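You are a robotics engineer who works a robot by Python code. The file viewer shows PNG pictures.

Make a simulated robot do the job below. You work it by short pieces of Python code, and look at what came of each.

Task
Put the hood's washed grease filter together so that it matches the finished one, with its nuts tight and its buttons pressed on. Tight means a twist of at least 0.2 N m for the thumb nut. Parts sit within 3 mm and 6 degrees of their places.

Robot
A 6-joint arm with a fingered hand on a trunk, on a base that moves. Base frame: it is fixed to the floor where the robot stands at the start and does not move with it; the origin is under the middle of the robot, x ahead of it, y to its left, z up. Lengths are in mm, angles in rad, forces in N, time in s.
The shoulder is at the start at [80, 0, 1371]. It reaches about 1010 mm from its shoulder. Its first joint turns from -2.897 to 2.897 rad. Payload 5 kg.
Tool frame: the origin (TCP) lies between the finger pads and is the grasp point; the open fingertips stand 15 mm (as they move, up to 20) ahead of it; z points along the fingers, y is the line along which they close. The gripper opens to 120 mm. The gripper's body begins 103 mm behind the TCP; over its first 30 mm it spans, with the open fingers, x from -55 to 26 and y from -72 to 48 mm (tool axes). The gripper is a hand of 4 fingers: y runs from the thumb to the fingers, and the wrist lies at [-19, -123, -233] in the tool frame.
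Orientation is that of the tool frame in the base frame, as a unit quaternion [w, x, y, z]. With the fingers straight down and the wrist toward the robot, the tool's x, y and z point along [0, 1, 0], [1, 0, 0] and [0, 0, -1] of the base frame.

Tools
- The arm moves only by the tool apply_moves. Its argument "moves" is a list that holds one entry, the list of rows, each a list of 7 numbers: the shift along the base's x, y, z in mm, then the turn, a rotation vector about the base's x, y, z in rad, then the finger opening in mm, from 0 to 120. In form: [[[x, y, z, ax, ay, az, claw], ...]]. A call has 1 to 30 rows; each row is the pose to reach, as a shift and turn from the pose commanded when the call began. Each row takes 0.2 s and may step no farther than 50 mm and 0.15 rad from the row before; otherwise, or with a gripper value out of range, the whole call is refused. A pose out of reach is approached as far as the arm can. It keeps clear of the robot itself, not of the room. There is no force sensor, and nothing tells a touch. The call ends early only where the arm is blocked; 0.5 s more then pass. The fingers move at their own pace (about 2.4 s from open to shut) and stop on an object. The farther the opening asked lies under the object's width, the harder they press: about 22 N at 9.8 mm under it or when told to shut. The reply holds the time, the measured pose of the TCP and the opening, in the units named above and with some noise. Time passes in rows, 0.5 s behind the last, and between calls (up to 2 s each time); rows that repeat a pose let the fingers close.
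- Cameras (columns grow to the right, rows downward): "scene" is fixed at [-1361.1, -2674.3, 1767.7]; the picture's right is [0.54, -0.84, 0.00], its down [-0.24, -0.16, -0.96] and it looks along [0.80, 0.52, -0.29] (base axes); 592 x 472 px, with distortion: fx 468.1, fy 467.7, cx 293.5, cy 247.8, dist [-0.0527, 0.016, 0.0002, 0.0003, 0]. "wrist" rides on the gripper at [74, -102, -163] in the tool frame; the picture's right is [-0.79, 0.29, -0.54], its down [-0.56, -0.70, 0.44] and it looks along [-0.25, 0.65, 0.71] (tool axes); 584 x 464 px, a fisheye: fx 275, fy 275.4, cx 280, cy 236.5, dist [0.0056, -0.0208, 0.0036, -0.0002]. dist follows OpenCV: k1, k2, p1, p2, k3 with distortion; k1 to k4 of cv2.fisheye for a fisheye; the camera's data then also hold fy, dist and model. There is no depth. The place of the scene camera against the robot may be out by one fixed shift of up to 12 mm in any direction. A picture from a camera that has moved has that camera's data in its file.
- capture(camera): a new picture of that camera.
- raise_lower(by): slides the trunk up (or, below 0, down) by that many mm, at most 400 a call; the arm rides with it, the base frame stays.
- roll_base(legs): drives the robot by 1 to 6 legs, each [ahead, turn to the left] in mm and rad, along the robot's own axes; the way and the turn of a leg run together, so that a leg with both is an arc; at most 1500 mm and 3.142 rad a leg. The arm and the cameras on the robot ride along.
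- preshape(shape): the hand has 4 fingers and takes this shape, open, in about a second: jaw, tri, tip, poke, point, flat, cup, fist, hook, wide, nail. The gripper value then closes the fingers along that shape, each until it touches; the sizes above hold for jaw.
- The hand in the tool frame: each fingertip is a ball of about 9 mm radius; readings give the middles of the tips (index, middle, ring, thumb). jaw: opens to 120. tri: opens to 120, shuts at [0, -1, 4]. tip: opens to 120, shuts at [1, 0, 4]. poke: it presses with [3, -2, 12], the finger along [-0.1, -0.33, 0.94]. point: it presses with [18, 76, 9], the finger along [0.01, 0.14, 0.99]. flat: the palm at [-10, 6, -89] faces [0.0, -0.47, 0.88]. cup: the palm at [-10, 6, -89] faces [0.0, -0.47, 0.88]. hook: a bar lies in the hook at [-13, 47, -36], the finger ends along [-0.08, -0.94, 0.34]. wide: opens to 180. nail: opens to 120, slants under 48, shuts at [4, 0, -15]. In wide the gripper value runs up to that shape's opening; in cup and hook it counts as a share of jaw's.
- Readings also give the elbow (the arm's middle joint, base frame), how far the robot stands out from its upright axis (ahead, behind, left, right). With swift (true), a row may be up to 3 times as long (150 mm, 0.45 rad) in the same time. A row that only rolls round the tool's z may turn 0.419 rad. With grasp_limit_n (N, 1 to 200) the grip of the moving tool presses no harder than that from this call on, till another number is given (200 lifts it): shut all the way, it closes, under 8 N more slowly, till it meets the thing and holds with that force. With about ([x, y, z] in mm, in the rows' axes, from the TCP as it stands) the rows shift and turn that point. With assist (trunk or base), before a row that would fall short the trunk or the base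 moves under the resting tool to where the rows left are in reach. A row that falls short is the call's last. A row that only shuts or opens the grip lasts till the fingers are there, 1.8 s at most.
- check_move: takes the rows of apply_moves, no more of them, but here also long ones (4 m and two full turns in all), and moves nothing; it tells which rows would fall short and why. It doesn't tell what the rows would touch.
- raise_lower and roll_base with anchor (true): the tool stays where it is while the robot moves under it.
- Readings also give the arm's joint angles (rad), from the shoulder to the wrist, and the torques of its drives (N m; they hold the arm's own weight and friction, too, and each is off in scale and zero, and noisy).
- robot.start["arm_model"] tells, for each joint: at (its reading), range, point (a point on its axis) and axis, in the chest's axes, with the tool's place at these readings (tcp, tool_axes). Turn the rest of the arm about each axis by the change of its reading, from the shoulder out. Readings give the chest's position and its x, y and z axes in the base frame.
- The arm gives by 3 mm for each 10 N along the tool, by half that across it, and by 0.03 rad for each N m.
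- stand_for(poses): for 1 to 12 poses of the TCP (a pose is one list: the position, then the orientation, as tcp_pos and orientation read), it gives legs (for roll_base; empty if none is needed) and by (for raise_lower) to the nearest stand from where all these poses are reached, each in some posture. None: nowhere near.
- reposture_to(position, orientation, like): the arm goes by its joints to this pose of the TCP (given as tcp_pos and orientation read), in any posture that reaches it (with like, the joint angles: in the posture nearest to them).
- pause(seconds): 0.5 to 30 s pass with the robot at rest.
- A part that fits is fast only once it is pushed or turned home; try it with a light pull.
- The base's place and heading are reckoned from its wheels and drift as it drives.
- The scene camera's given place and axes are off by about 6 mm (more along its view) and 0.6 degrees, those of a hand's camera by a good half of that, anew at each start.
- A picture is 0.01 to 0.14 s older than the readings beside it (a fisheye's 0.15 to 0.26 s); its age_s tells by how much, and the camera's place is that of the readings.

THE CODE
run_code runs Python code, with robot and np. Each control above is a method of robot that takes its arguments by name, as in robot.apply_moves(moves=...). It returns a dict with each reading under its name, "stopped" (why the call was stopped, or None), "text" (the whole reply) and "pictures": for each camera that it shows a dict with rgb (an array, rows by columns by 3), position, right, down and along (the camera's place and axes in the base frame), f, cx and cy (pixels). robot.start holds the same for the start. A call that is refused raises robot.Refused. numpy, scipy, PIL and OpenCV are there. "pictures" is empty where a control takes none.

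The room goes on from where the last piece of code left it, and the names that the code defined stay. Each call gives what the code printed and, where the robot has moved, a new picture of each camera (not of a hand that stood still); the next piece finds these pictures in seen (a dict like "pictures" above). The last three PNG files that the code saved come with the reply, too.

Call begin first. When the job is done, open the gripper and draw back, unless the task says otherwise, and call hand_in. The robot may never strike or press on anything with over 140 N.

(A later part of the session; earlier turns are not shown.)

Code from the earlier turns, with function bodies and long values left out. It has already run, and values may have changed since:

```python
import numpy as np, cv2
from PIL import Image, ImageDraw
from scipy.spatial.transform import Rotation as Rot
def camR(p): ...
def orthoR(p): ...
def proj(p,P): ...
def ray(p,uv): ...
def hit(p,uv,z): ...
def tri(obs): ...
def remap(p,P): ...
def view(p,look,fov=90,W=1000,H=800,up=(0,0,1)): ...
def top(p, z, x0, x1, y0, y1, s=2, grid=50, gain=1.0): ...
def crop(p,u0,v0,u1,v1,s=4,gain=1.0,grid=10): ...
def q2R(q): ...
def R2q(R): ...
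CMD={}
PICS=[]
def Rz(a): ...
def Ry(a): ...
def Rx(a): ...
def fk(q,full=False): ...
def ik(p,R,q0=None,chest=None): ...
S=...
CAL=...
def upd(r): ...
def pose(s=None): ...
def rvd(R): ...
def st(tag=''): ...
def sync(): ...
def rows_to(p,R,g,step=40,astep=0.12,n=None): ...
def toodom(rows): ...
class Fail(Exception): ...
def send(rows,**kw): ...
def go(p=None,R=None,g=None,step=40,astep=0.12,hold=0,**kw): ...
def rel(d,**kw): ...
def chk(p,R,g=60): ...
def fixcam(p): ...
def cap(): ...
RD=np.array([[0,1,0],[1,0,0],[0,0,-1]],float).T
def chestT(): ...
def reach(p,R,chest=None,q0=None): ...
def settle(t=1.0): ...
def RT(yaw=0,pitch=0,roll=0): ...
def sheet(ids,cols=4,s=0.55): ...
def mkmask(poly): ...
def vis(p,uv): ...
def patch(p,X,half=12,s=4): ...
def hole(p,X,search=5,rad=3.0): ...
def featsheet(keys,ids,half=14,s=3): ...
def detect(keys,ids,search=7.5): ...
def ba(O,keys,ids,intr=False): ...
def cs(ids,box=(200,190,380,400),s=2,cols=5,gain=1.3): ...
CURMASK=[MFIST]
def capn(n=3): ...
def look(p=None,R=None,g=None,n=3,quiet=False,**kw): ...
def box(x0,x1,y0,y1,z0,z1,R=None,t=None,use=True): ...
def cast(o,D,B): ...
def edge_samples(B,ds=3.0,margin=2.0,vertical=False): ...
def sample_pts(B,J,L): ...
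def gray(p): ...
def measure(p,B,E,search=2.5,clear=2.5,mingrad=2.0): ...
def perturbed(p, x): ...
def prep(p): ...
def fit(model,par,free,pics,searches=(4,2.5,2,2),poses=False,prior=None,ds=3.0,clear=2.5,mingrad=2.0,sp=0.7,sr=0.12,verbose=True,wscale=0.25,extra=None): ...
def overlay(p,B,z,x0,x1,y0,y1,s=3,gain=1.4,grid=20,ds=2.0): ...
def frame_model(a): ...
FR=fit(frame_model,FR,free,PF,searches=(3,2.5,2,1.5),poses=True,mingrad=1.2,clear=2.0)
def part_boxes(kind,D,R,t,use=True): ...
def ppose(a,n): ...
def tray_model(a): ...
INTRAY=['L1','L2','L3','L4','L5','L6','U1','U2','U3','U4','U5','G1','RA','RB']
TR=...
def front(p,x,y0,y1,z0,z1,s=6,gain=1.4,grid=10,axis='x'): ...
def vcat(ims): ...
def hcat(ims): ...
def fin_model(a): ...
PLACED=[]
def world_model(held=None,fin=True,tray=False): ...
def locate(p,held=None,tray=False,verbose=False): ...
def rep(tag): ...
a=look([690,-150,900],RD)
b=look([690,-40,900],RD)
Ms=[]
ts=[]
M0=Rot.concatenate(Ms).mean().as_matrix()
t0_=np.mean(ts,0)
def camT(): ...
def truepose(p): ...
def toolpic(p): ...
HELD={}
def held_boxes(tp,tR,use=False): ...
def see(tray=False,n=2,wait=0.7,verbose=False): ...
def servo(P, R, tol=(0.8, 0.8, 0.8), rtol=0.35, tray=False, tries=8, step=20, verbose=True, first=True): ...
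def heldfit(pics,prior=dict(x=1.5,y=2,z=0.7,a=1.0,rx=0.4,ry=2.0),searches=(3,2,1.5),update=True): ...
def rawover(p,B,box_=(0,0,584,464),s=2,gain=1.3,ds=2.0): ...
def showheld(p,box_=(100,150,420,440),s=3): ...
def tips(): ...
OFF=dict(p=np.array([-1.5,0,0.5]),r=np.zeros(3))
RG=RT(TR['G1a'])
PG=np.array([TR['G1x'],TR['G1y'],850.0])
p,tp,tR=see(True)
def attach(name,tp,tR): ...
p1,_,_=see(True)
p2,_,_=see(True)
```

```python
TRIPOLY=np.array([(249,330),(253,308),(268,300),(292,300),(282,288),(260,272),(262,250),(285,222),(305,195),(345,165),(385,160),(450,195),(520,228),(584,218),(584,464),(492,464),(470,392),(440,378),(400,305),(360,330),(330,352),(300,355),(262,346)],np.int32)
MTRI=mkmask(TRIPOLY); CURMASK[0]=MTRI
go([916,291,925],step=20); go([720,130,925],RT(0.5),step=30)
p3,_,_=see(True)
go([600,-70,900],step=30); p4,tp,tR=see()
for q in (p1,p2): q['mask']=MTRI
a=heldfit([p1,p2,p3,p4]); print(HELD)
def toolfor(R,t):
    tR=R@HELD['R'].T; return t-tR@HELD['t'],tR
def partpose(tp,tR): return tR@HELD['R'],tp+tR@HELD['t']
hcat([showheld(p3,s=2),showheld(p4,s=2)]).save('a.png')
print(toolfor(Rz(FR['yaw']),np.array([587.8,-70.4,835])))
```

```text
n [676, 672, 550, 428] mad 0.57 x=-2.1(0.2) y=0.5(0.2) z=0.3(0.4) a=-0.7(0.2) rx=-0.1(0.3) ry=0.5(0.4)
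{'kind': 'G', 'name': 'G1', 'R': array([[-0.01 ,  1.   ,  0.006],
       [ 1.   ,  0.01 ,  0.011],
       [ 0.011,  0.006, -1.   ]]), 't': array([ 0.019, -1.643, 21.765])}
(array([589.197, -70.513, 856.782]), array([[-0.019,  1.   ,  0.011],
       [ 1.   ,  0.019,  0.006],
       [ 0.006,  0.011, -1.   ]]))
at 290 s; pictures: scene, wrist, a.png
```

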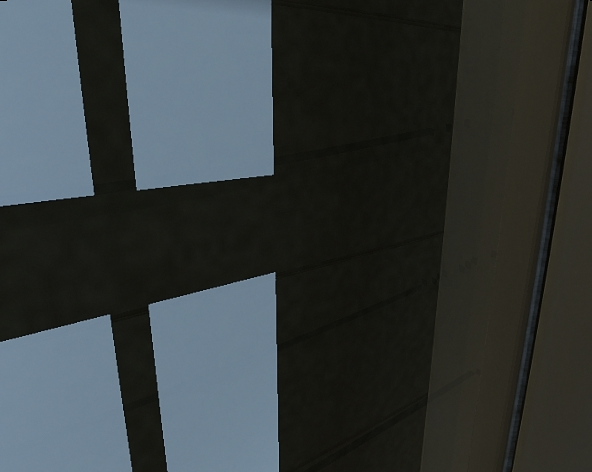

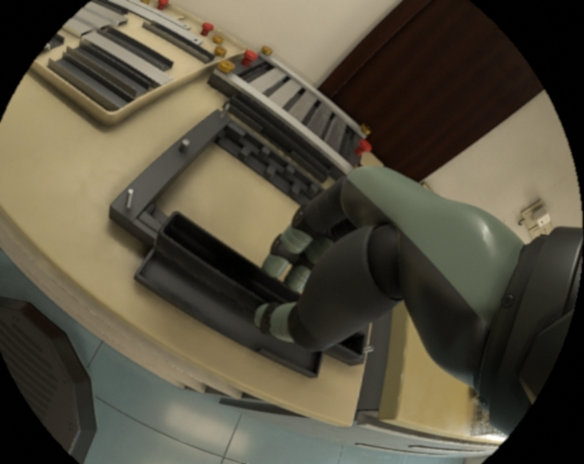

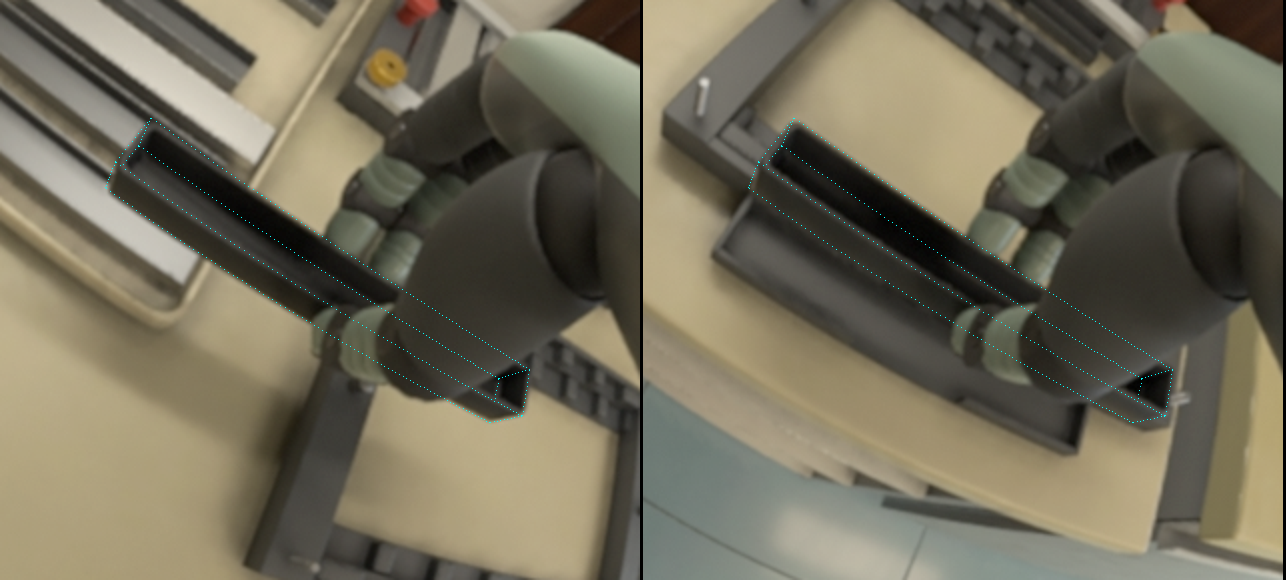

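```python
for q in (p1,p2,p3,p4): heldfit([q],update=False)
GT=np.array([587.8,-70.4,835.]); RF=Rz(FR['yaw'])
P,R=toolfor(RF,GT+[0,0,14]); go(P-OFF['p']+[0,0,10],R,step=15)
p,tp,tR=servo(P,R,tol=(1,1,1.5),step=10)
P,R=toolfor(RF,GT+[0,0,4])
p,tp,tR=servo(P,R,tol=(0.6,0.8,1.0),rtol=0.3,step=10)
print(partpose(tp,tR)[1],tips())
rawover(p,frame_model(FR)+held_boxes(tp,tR),(100,170,400,400),s=4,gain=1.8).save('a.png')
crop(p,100,170,400,400,s=4,gain=1.8,grid=0).save('b.png')
```

```text
n [676] mad 0.14 x=-0.4(0.3) y=-0.1(0.3) z=0.3(0.5) a=-0.4(0.2) rx=-0.2(0.3) ry=-0.3(0.5)
n [672] mad 0.15 x=-0.1(0.3) y=0.1(0.3) z=-0.2(0.5) a=-0.3(0.2) rx=-0.0(0.3) ry=-0.3(0.5)
n [658] mad 0.44 x=-0.2(0.3) y=-0.2(0.3) z=0.1(0.5) a=0.5(0.2) rx=-0.1(0.3) ry=-1.1(0.6)
n [432] mad 0.84 x=-0.4(0.6) y=-0.0(0.4) z=-0.1(0.5) a=0.2(0.3) rx=-0.2(0.3) ry=4.5(0.9)
  servo pic 103 n 1149 err [-0.6  0.8 -1. ] [-0.3  -0.02  0.34]
  servo pic 104 n 1182 err [ 2.2  0.7 -0.6] [-0.02 -0.1   0.01]
  servo pic 105 n 1082 err [-1.6 -1.   0.5] [-0.05 -0.2  -0.02]
  servo pic 106 n 1114 err [-0.4 -0.2 -0.3] [ 0.01 -0.24  0.01]
[587.494 -70.6   838.704] [[10.3, 19.3, 4.9], [-12.3, 18.5, 5.4], [-0.6, -21.4, 3.0]]
at 296 s; pictures: scene, wrist, a.png, b.png
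```

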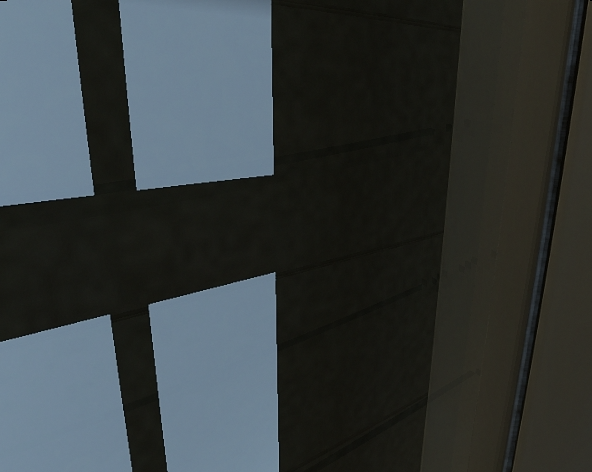

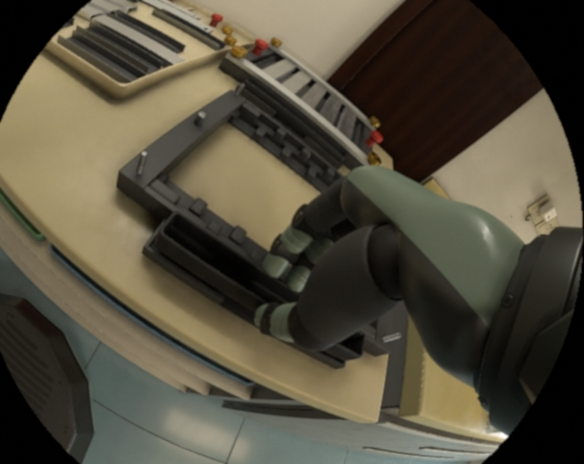

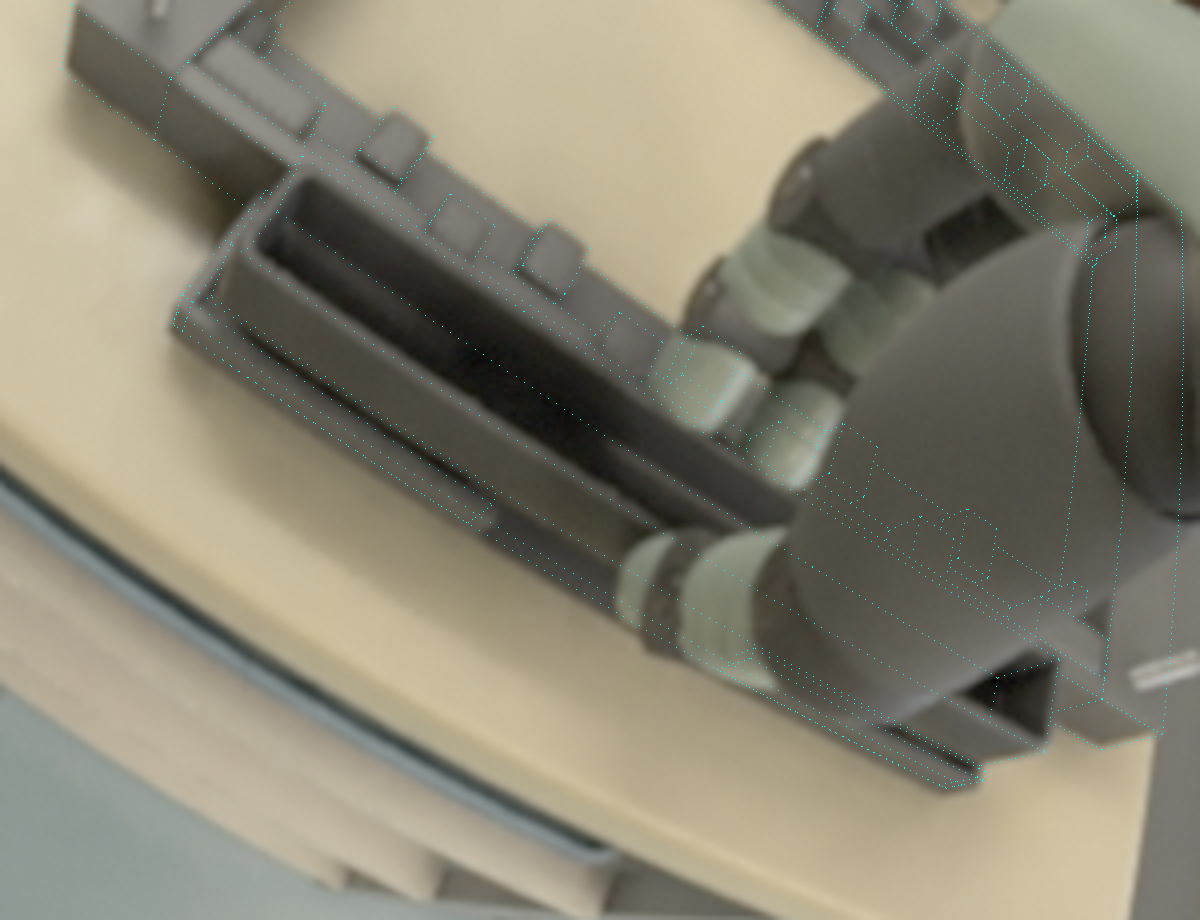

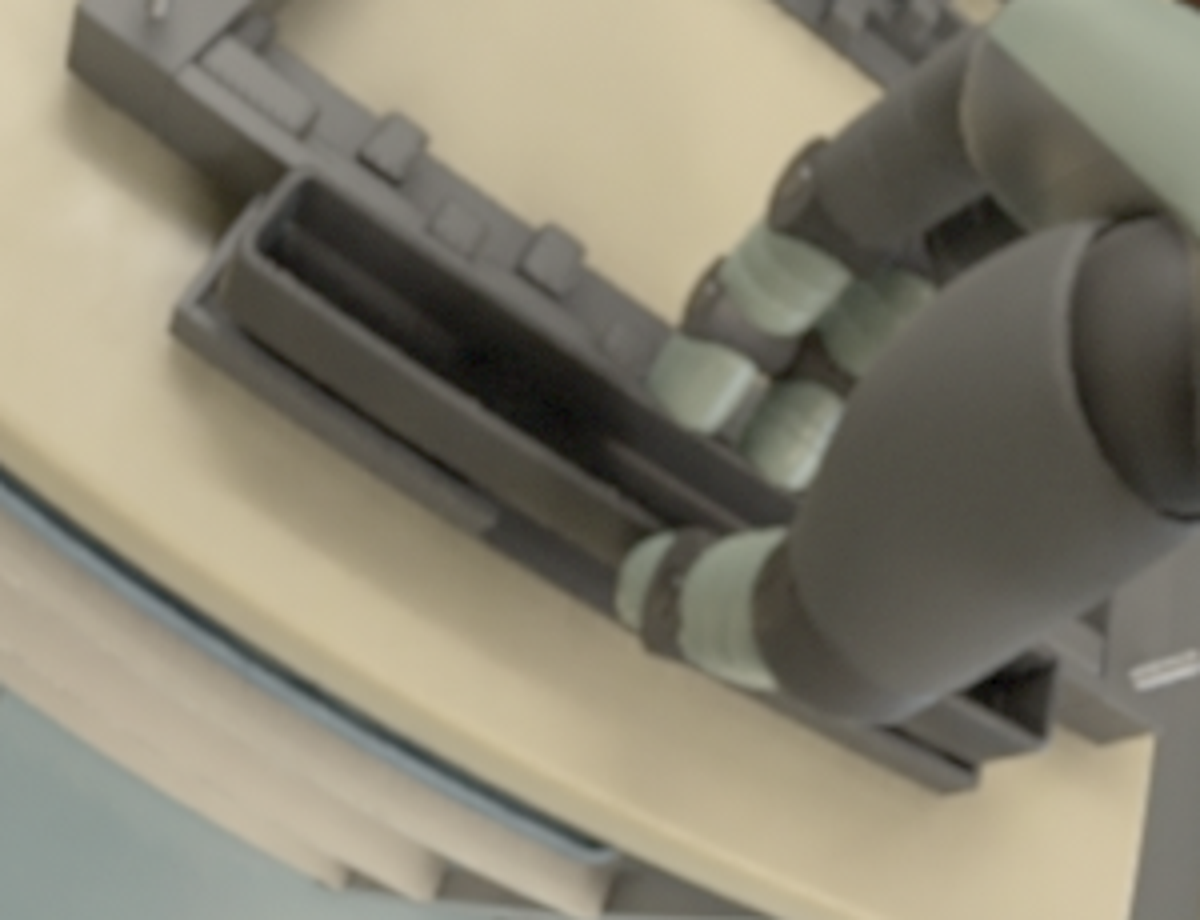

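```python
heldfit([p1,p2])
P,R=toolfor(RF,GT+[0,0,1.2])
p,tp,tR=servo(P,R,tol=(0.6,0.8,1.0),rtol=0.3,step=10)
pr,pt=partpose(tp,tR); print(pt,rvd(pr),tips(),S['joint torques'])
crop(p,100,170,400,400,s=4,gain=1.8,grid=0).save('b.png')
```

```text
n [678, 678] mad 0.16 x=-0.2(0.3) y=0.0(0.2) z=-0.1(0.4) a=-0.4(0.2) rx=-0.2(0.3) ry=-0.3(0.4)
  servo pic 107 n 1155 err [0.4 0.2 1.6] [ 0.13 -0.14  0.07]
  servo pic 108 n 1163 err [0.4 0.1 1.4] [ 0.11 -0.24  0.09]
  servo pic 109 n 1174 err [0.1 0.1 2. ] [-0.05  0.31  0.1 ]
  servo pic 110 n 1150 err [0.2 0.1 1.7] [-0.02  0.13  0.08]
  servo pic 111 n 1104 err [ 0.1 -0.6  1.4] [-0.15 -0.25  0.03]
  servo pic 112 n 1152 err [ 0.6 -0.4  1.1] [-0.24 -0.41  0.  ]
  servo pic 113 n 1150 err [ 0.6 -0.5  0.9] [ 0.13 -0.24 -0.04]
  servo pic 114 n 1184 err [ 0.6 -0.4  1. ] [ 0.05  0.02 -0.1 ]
[588.351 -70.823 837.196] [0.05 0.02 0.42] [[12.8, 18.5, 4.0], [-10.8, 18.9, 4.1], [-0.6, -21.4, 3.0]] [1.22, 7.35, 0.72, 4.23, -0.67, -0.43, 0.27]
at 305 s; pictures: scene, wrist, b.png
```

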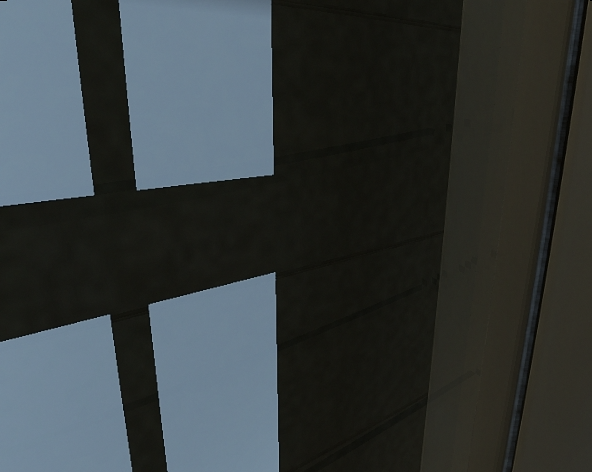

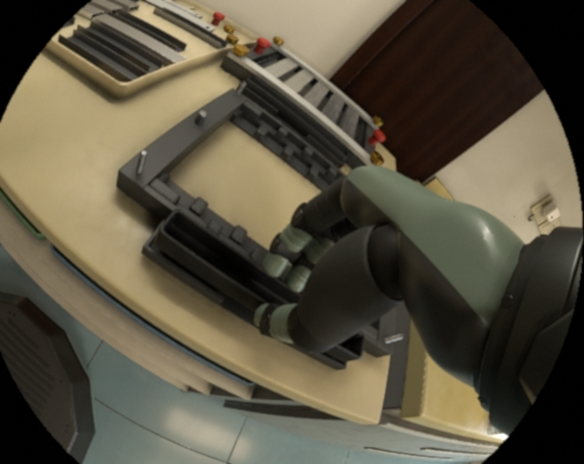

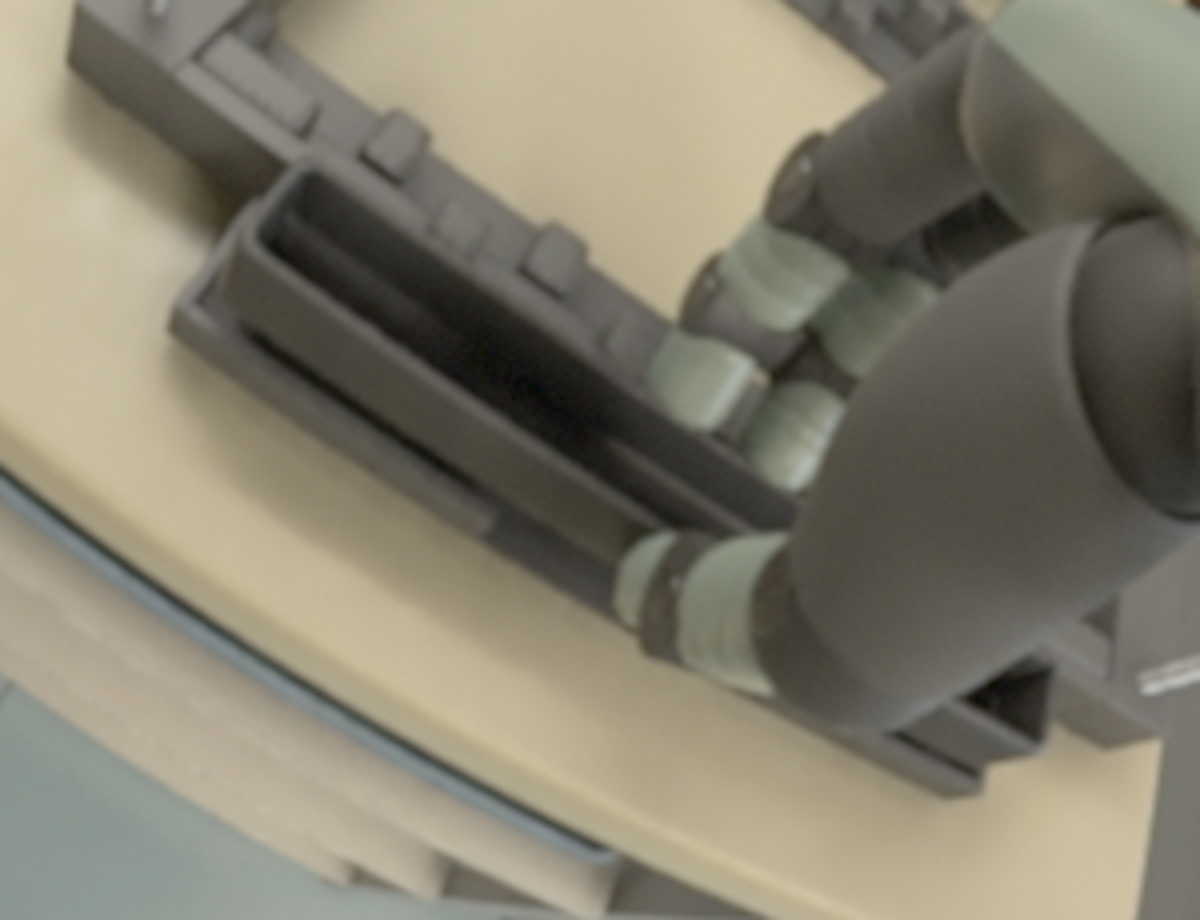

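```python
print('cmd',CMD['p'],'true',tp,OFF)
OFF['p'][2]=0.8
go([CMD['p'][0],CMD['p'][1],tp[2]-0.8])
p,tp,tR=see(); print(tp,tp-CMD['p'],tips(),S['joint torques'])
a=heldfit([p],update=False,prior=dict(x=1.5,y=2,z=1,a=1.0,rx=0.6,ry=4.0))
pr,pt=partpose(tp,tR); print(pt,rvd(pr))
hcat([crop(q,130,190,390,380,s=3,gain=1.8,grid=0) for q in (PICS[106],p)]).save('b.png')
rawover(p,held_boxes(tp,tR),(100,170,400,400),s=4,gain=1.8).save('a.png')
```

```text
cmd [590.814 -70.012 851.952] true [590.064 -71.03  859.063] {'p': array([-0.973, -0.84 ,  6.712]), 'r': array([-0.002, -0.006,  0.004])}
[588.299 -70.205 859.928] [-2.515 -0.193  1.665] [[12.8, 18.5, 4.0], [-11.1, 19.1, 4.7], [-0.6, -21.4, 3.0]] [0.62, 12.82, 1.12, 7.52, 1.09, 0.4, 0.48]
n [510] mad 0.46 x=-0.9(0.5) y=1.0(0.4) z=-0.6(0.6) a=-0.1(0.3) rx=0.2(0.4) ry=8.0(0.7)
[586.29  -69.901 838.088] [0.31  0.795 0.454]
at 306 s; pictures: scene, wrist, b.png, a.png
```

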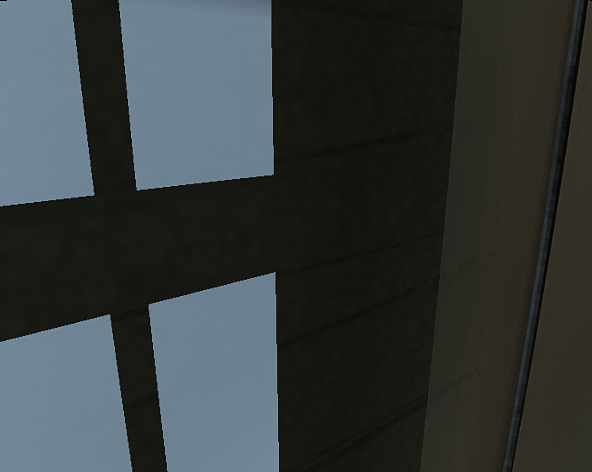

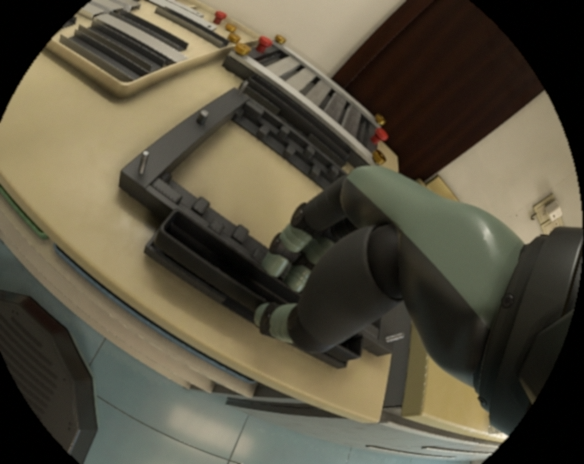

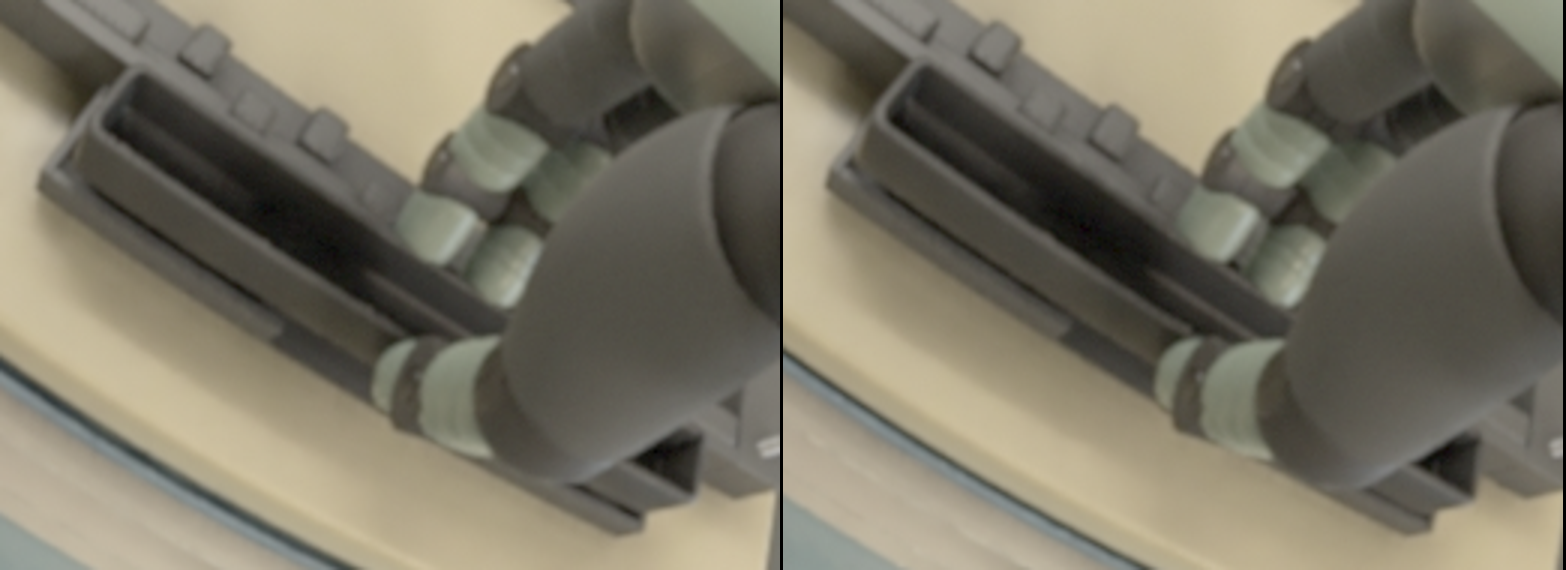

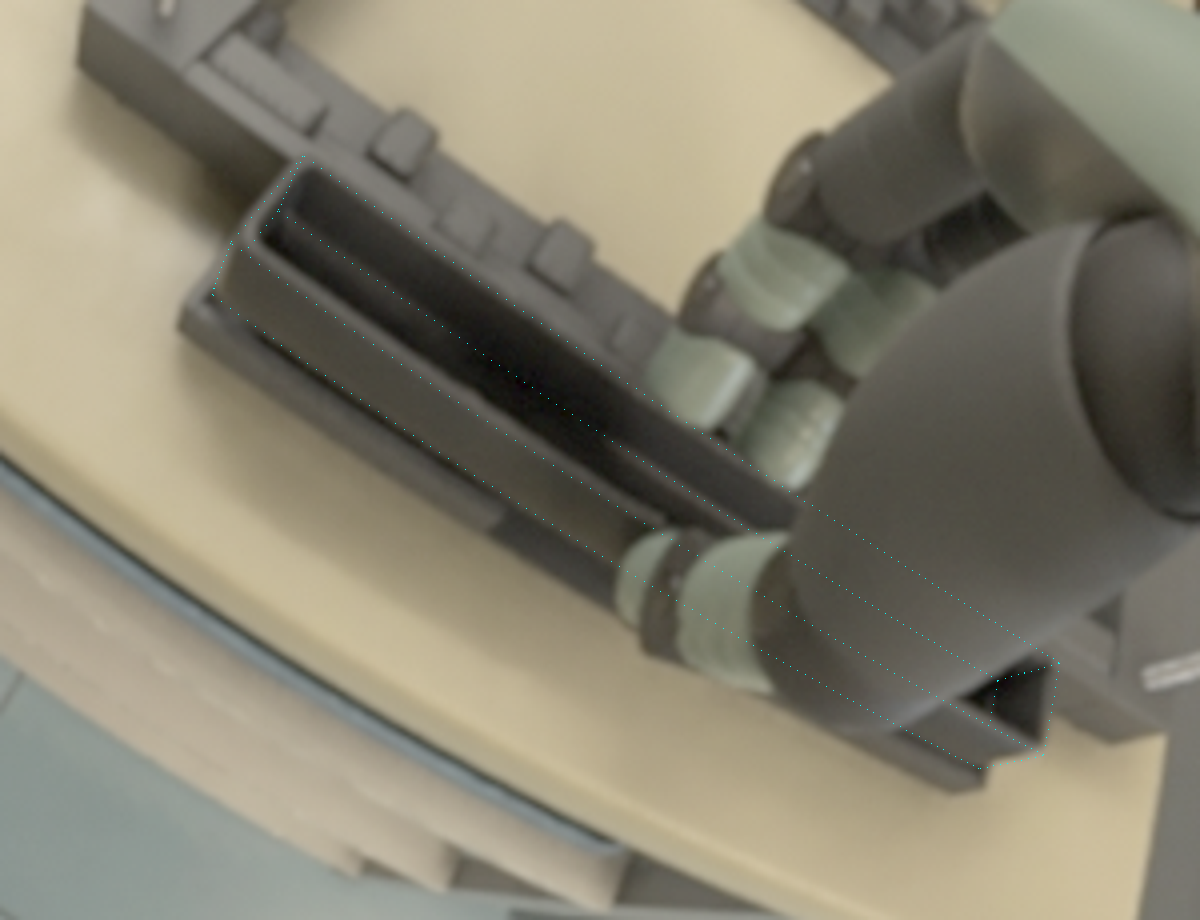

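```python
src=open('/workdir/h7.py').read()
src=src.replace("        if np.all(np.abs(e)<=tol)","        OFF['p']=np.clip(OFF['p'],OFF['c']-OFF['lim'],OFF['c']+OFF['lim']); OFF['r']=np.clip(OFF['r'],-0.015,0.015)\n        if np.all(np.abs(e)<=tol)").replace("HELD={}\n","")
open('/workdir/h7.py','w').write(src); exec(src)
OFF.update(c=np.array([-1.5,0,0.8]),lim=np.array([3,3,1.5]))
OFF['p']=np.array([-1.8,-0.3,1.0]); OFF['r']*=0
P,R=toolfor(RF,GT+[0.1,0,2.6])
p,tp,tR=servo(P,R,tol=(0.5,0.7,1.0),rtol=0.3,step=10)
pr,pt=partpose(tp,tR); print(pt,rvd(pr),tips())
if abs(pt[0]-GT[0])<0.7 and abs(pt[1]-GT[1])<0.8:
    go(g=30,hold=2); HELD.clear(); p,tp,tR=see(); print(S['finger_gap'])
    crop(p,100,170,400,400,s=4,gain=1.8,grid=0).save('b.png')
```

```text
servo pic 116 n 1177 err [-0.8  0.   0.2] [ 0.03  0.36 -0.06]
  servo pic 117 n 1142 err [-0.6 -0.5  0.6] [-0.01  0.4  -0.08]
  servo pic 118 n 1160 err [0.2 0.  0.8] [-0.01 -0.09  0.21]
[588.141 -70.387 838.433] [-0.015 -0.094  0.73 ] [[12.8, 18.5, 4.0], [-11.1, 19.1, 4.7], [1.3, -20.8, 3.0]]
29.1
at 312 s; pictures: scene, wrist, b.png
```

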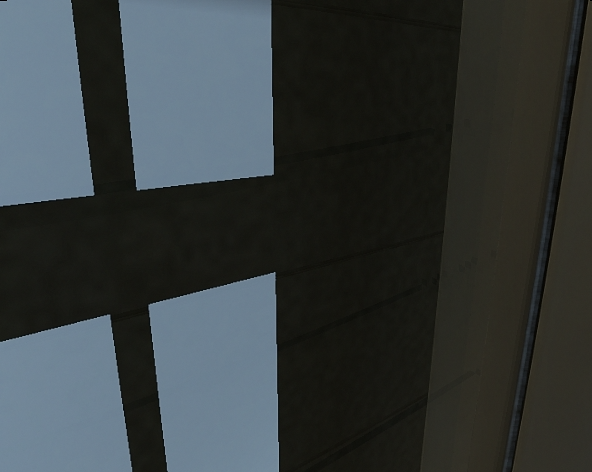

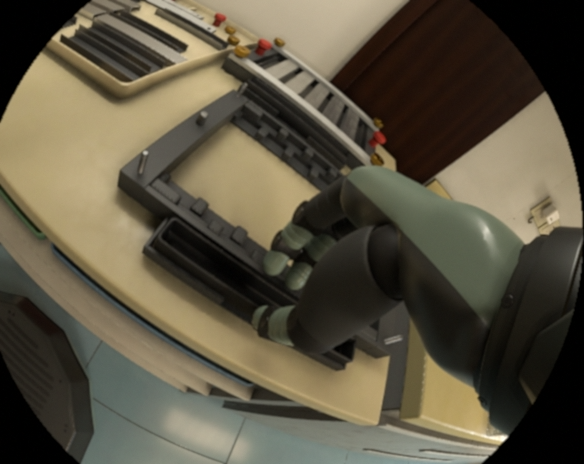

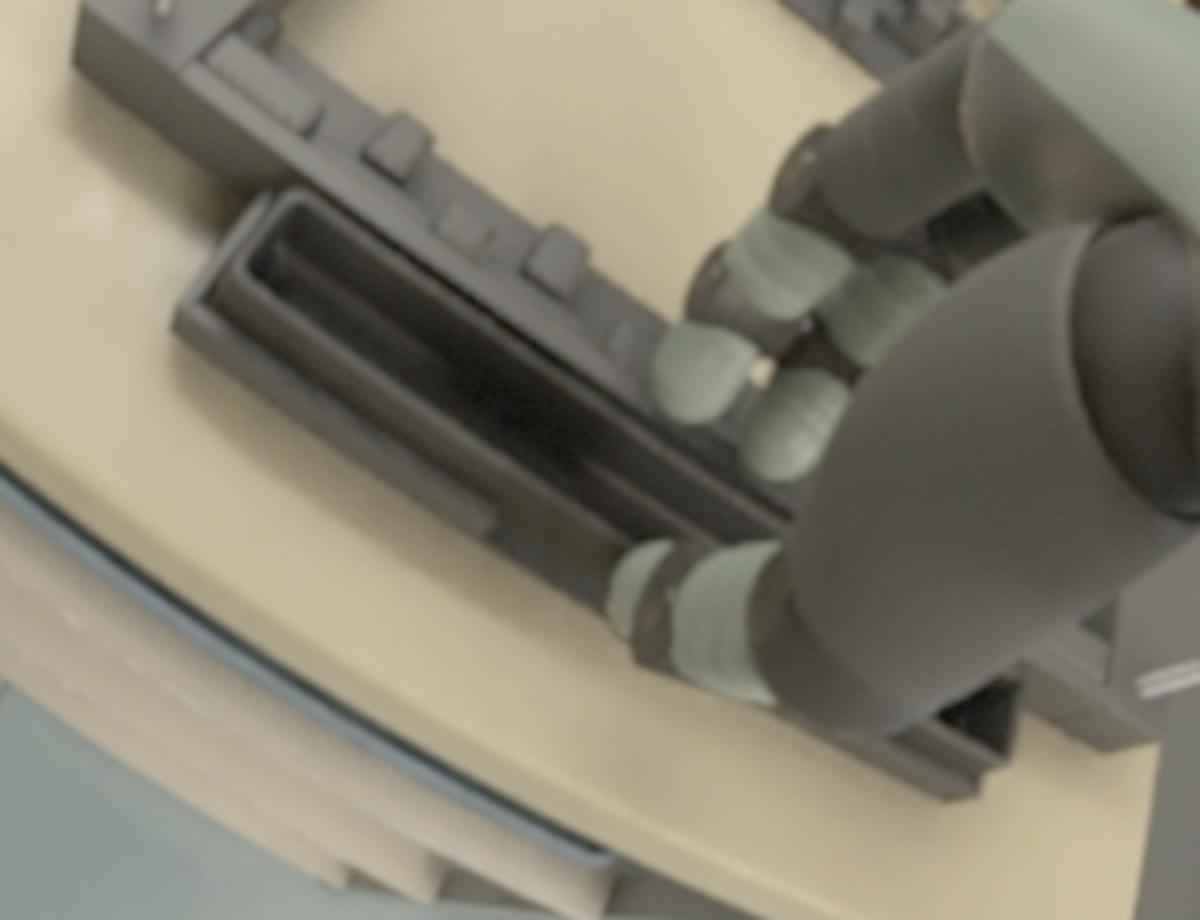

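```python
rel([0,0,40],step=15); pa,_,_=see()
go([690,-150,900],RD); pb,_,_=see()
go([690,-40,900],RD); pc,_,_=see()
def seatfit(kind,R0,t0,pics,prior=dict(x=1.5,y=2,z=3,a=1.0,rx=1.5,ry=2.0),searches=(3,2,1.5),D=None,others=True):
    D=TR if D is None else D
    W=[(c,h,R,False) for c,h,R,u in world_model(fin=False)]
    def pose_(a): return R0@Rz(a['a'])@Rx(a['rx'])@Ry(a['ry']),t0+R0@np.array([a['x'],a['y'],a['z']])
    def m(a): return part_boxes(kind,D,*pose_(a))+W
    a=fit(m,dict(x=0,y=0,z=0,a=0,rx=0,ry=0),list(prior),pics,searches=searches,prior=prior,clear=2.0,ds=2.0,wscale=0.15)
    return pose_(a)
Rg,tg=seatfit('G',RF,np.array([587.8,-70.4,826]),[pa,pb,pc,p]); print(tg,rvd(Rg))
PLACED.append(('G',RF,np.array([587.8,-70.4,826])))
vcat([top(q,846,560,620,-190,50,s=5.5,grid=10,gain=1.8) for q in (pb,pc)]+[front(pa,575,-190,50,815,870,s=5.5,gain=1.8)]).save('a.png')
```

```text
n [234, 140, 120, 206] mad 0.18 x=0.6(0.3) y=-0.4(0.4) z=0.8(0.4) a=-0.5(0.2) rx=-0.3(0.4) ry=2.8(0.8)
[588.359 -70.811 826.845] [-0.273  2.85  -0.002]
at 317 s; pictures: scene, wrist, a.png
```

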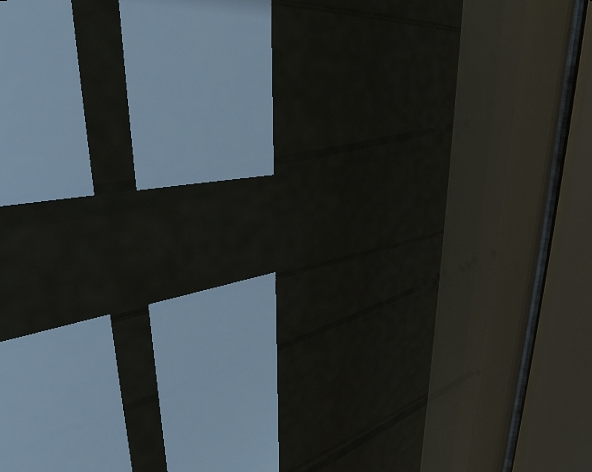

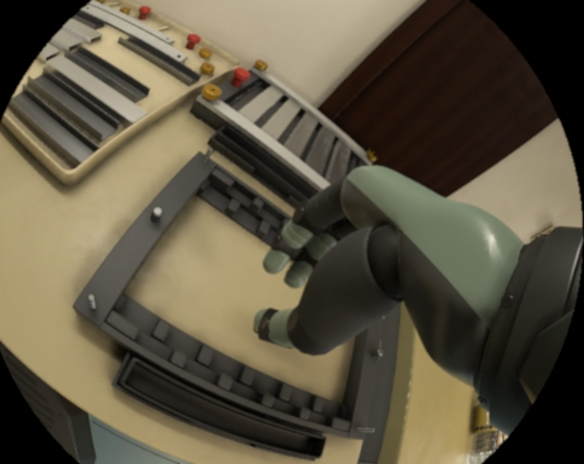

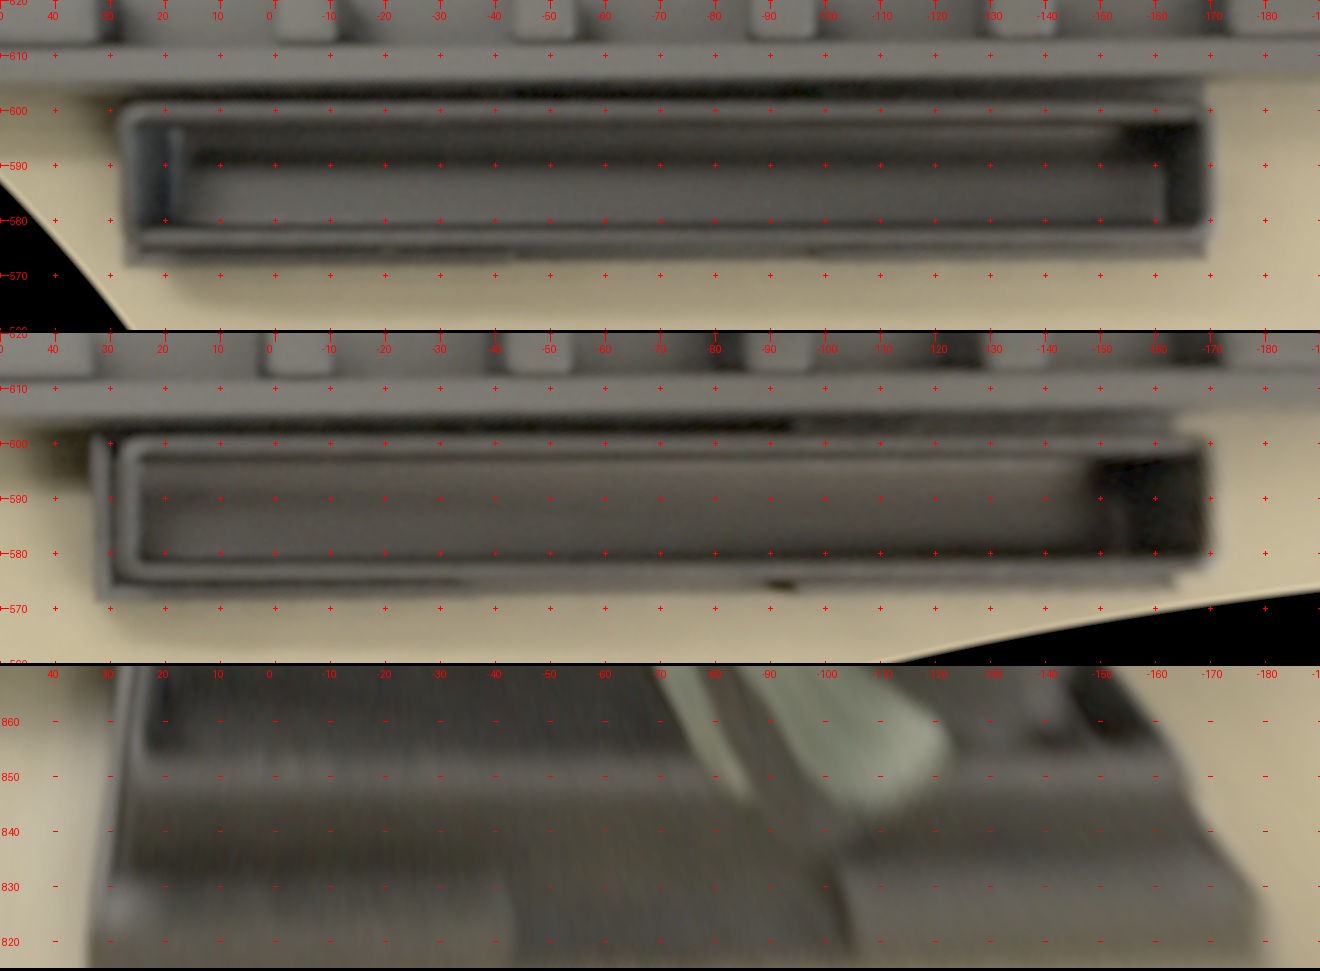

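```python
go([750,100,920],RD); go(g=9,hold=2); print(tips())
def wallpose(name,pitch=-6,zc=838.4):
    R=RT(TR[name+'a'],pitch); Rp,t=ppose(TR,name); w=t+Rp@np.array([-14.25,0,0]); 
    P=w-R@np.array([0,-0.5,4.0]); P[2]=zc-(R@np.array([0,10,5.0]))[2]
    return P,R
P,R=wallpose('L4'); print(P,reach(P,R))
go(P+[0,0,70],R)
p,tp,tR=servo(P+[0,0,16],R,tol=(1.2,1.5,1.5),rtol=0.6,tray=True)
T2=fit(tray_model,TR,['L4x','L4y','L4a','L3x','L3y','L3a'],[p,PICS[59],PICS[58],PICS[63]],searches=(2,1.5),clear=2.0)
rawover(p,tray_model(T2),(100,150,420,400),s=4).save('a.png')
```

```text
[[12.0, 13.0, 5.3], [-10.8, 12.9, 4.3], [0.0, -14.3, 4.0]]
[952.53  281.63  842.327] {'q': array([ 0.02,  0.35,  0.  ,  1.33,  0.  , -0.93, -0.  ]), 'err': 0.0, 'margin': 1.08, 'elbow': array([ 464.,  266., 1064.]), 'wrist': array([ 806.,  263., 1061.])}
  servo pic 123 n 2877 err [ 1.2  1.2 -0.1] [-0.12  0.25  0.11]
n [2636, 1591, 3051, 4407] mad 0.33 L4x=966.7(0.0) L4y=281.5(0.2) L4a=-0.4(0.0) L3x=860.0(0.0) L3y=303.7(0.2) L3a=-0.3(0.0)
at 324 s; pictures: scene, wrist, a.png
```

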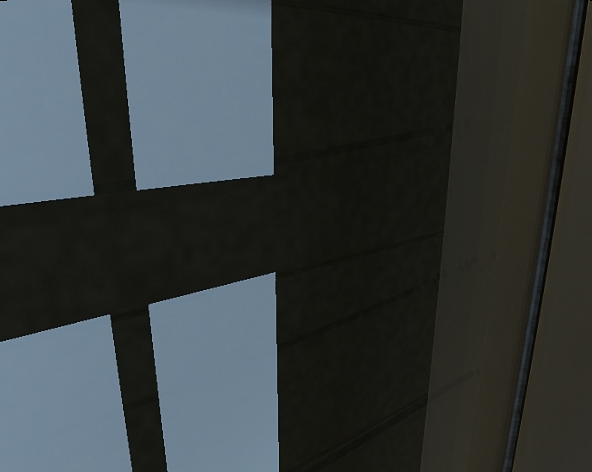

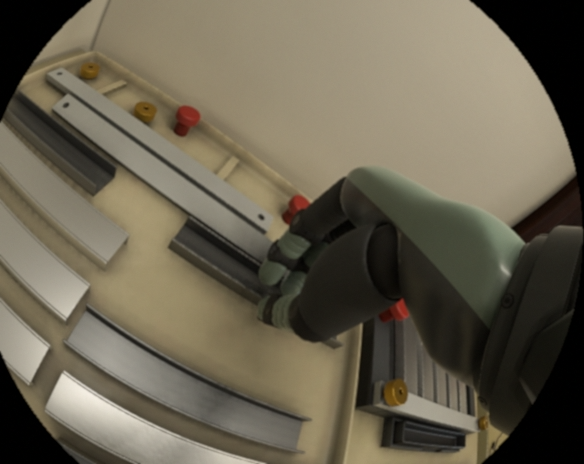

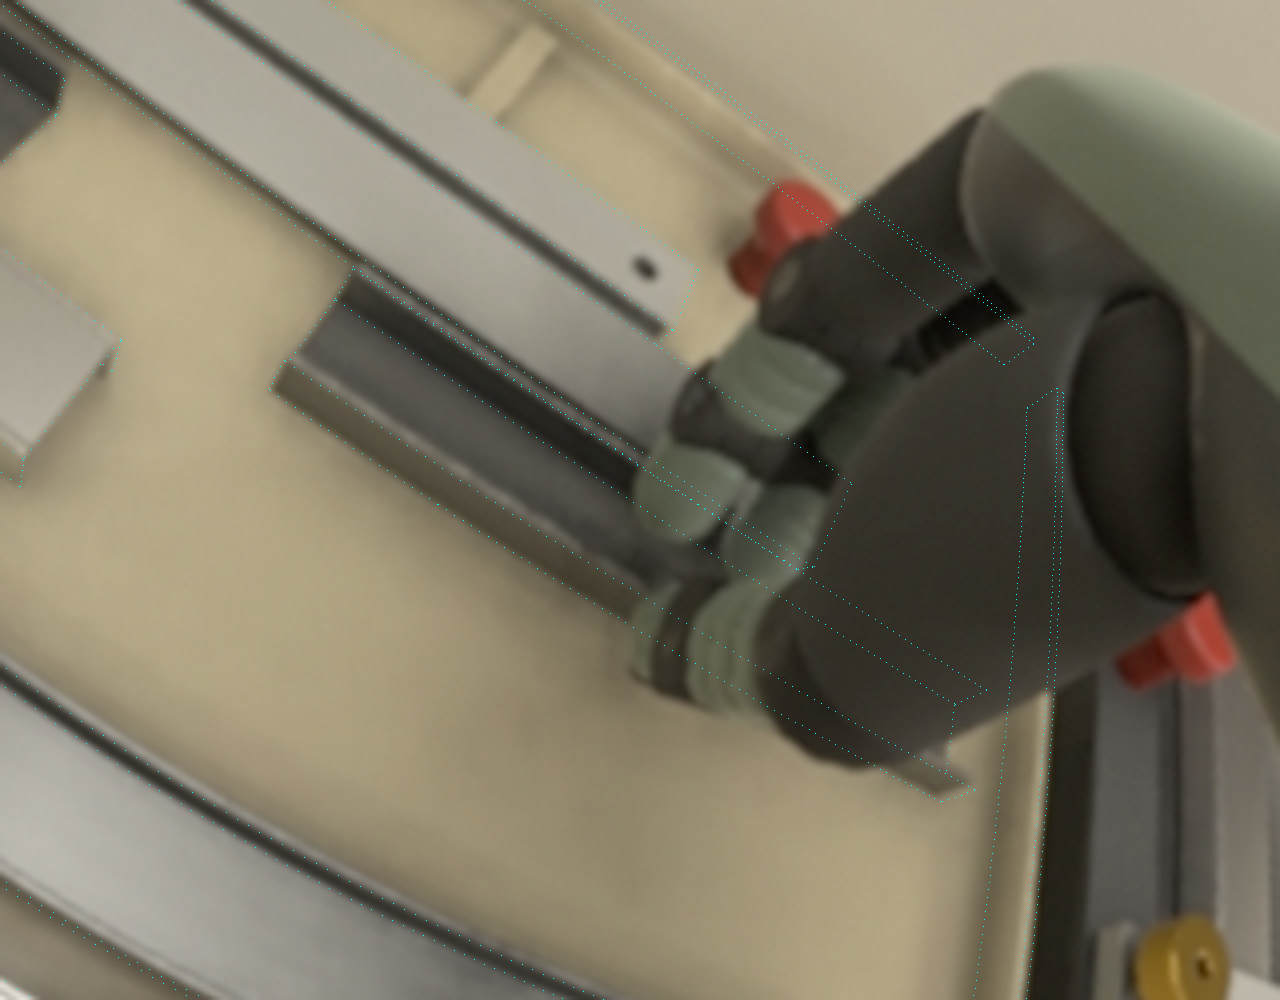

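```python
TR=T2
p,tp,tR=servo(P+[0,0,3],R,tol=(1.0,1.5,1.5),rtol=0.6,tray=True,step=10); print(S['joint torques'])
for i in range(3):
    rel([0,0,-1.6]); p,tp,tR=see(True); print(tp,tp-CMD['p'],tips(),S['joint torques'])
    if tp[2]-CMD['p'][2]>OFF['p'][2]+1.2 and tp[2]<P[2]+1: break
go(g=0,hold=3,grasp_limit_n=15)
p,tp,tR=see(True); print(tp,S['finger_gap'],tips())
attach('L4',tp,tR)
rel([0,0,6],step=3); p1,tp1,tR1=see(True); print(tp1,S['finger_gap'],tips())
hcat([showheld(q,(150,190,380,380),s=3) for q in (p,p1)]).save('a.png')
```

```text
servo pic 124 n 2792 err [ 0.6 -0.5 -0.2] [-0.2   0.08  0.03]
[0.48, 20.31, -0.19, 8.66, 0.2, 0.97, 0.39]
[953.085 281.178 843.496] [-1.294 -0.307  1.665] [[12.0, 13.0, 5.3], [-10.8, 13.7, 4.5], [0.4, -13.8, 3.7]] [0.39, 19.43, 0.72, 7.85, 0.1, 0.88, 0.36]
[953.031 281.421 843.132] [-1.348 -0.064  2.901] [[12.0, 13.0, 5.3], [-10.8, 13.7, 4.5], [0.3, -15.2, 2.4]] [0.04, 17.73, 0.79, 6.73, -0.01, 0.57, 0.36]
[952.985 281.447 843.012] [-1.394 -0.037  4.381] [[12.0, 13.0, 5.3], [-10.8, 13.7, 4.5], [0.3, -15.2, 2.4]] [0.08, 17.21, 0.77, 7.17, 0.05, 0.5, 0.35]
[952.741 281.471 842.305] 0.0 [[10.7, 7.0, 4.8], [-11.4, 7.3, 4.3], [0.0, -8.5, 2.3]]
[952.662 281.397 845.915] 0.0 [[10.7, 7.0, 4.8], [-11.4, 7.3, 4.3], [0.0, -8.5, 2.3]]
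at 333 s; pictures: scene, wrist, a.png
```

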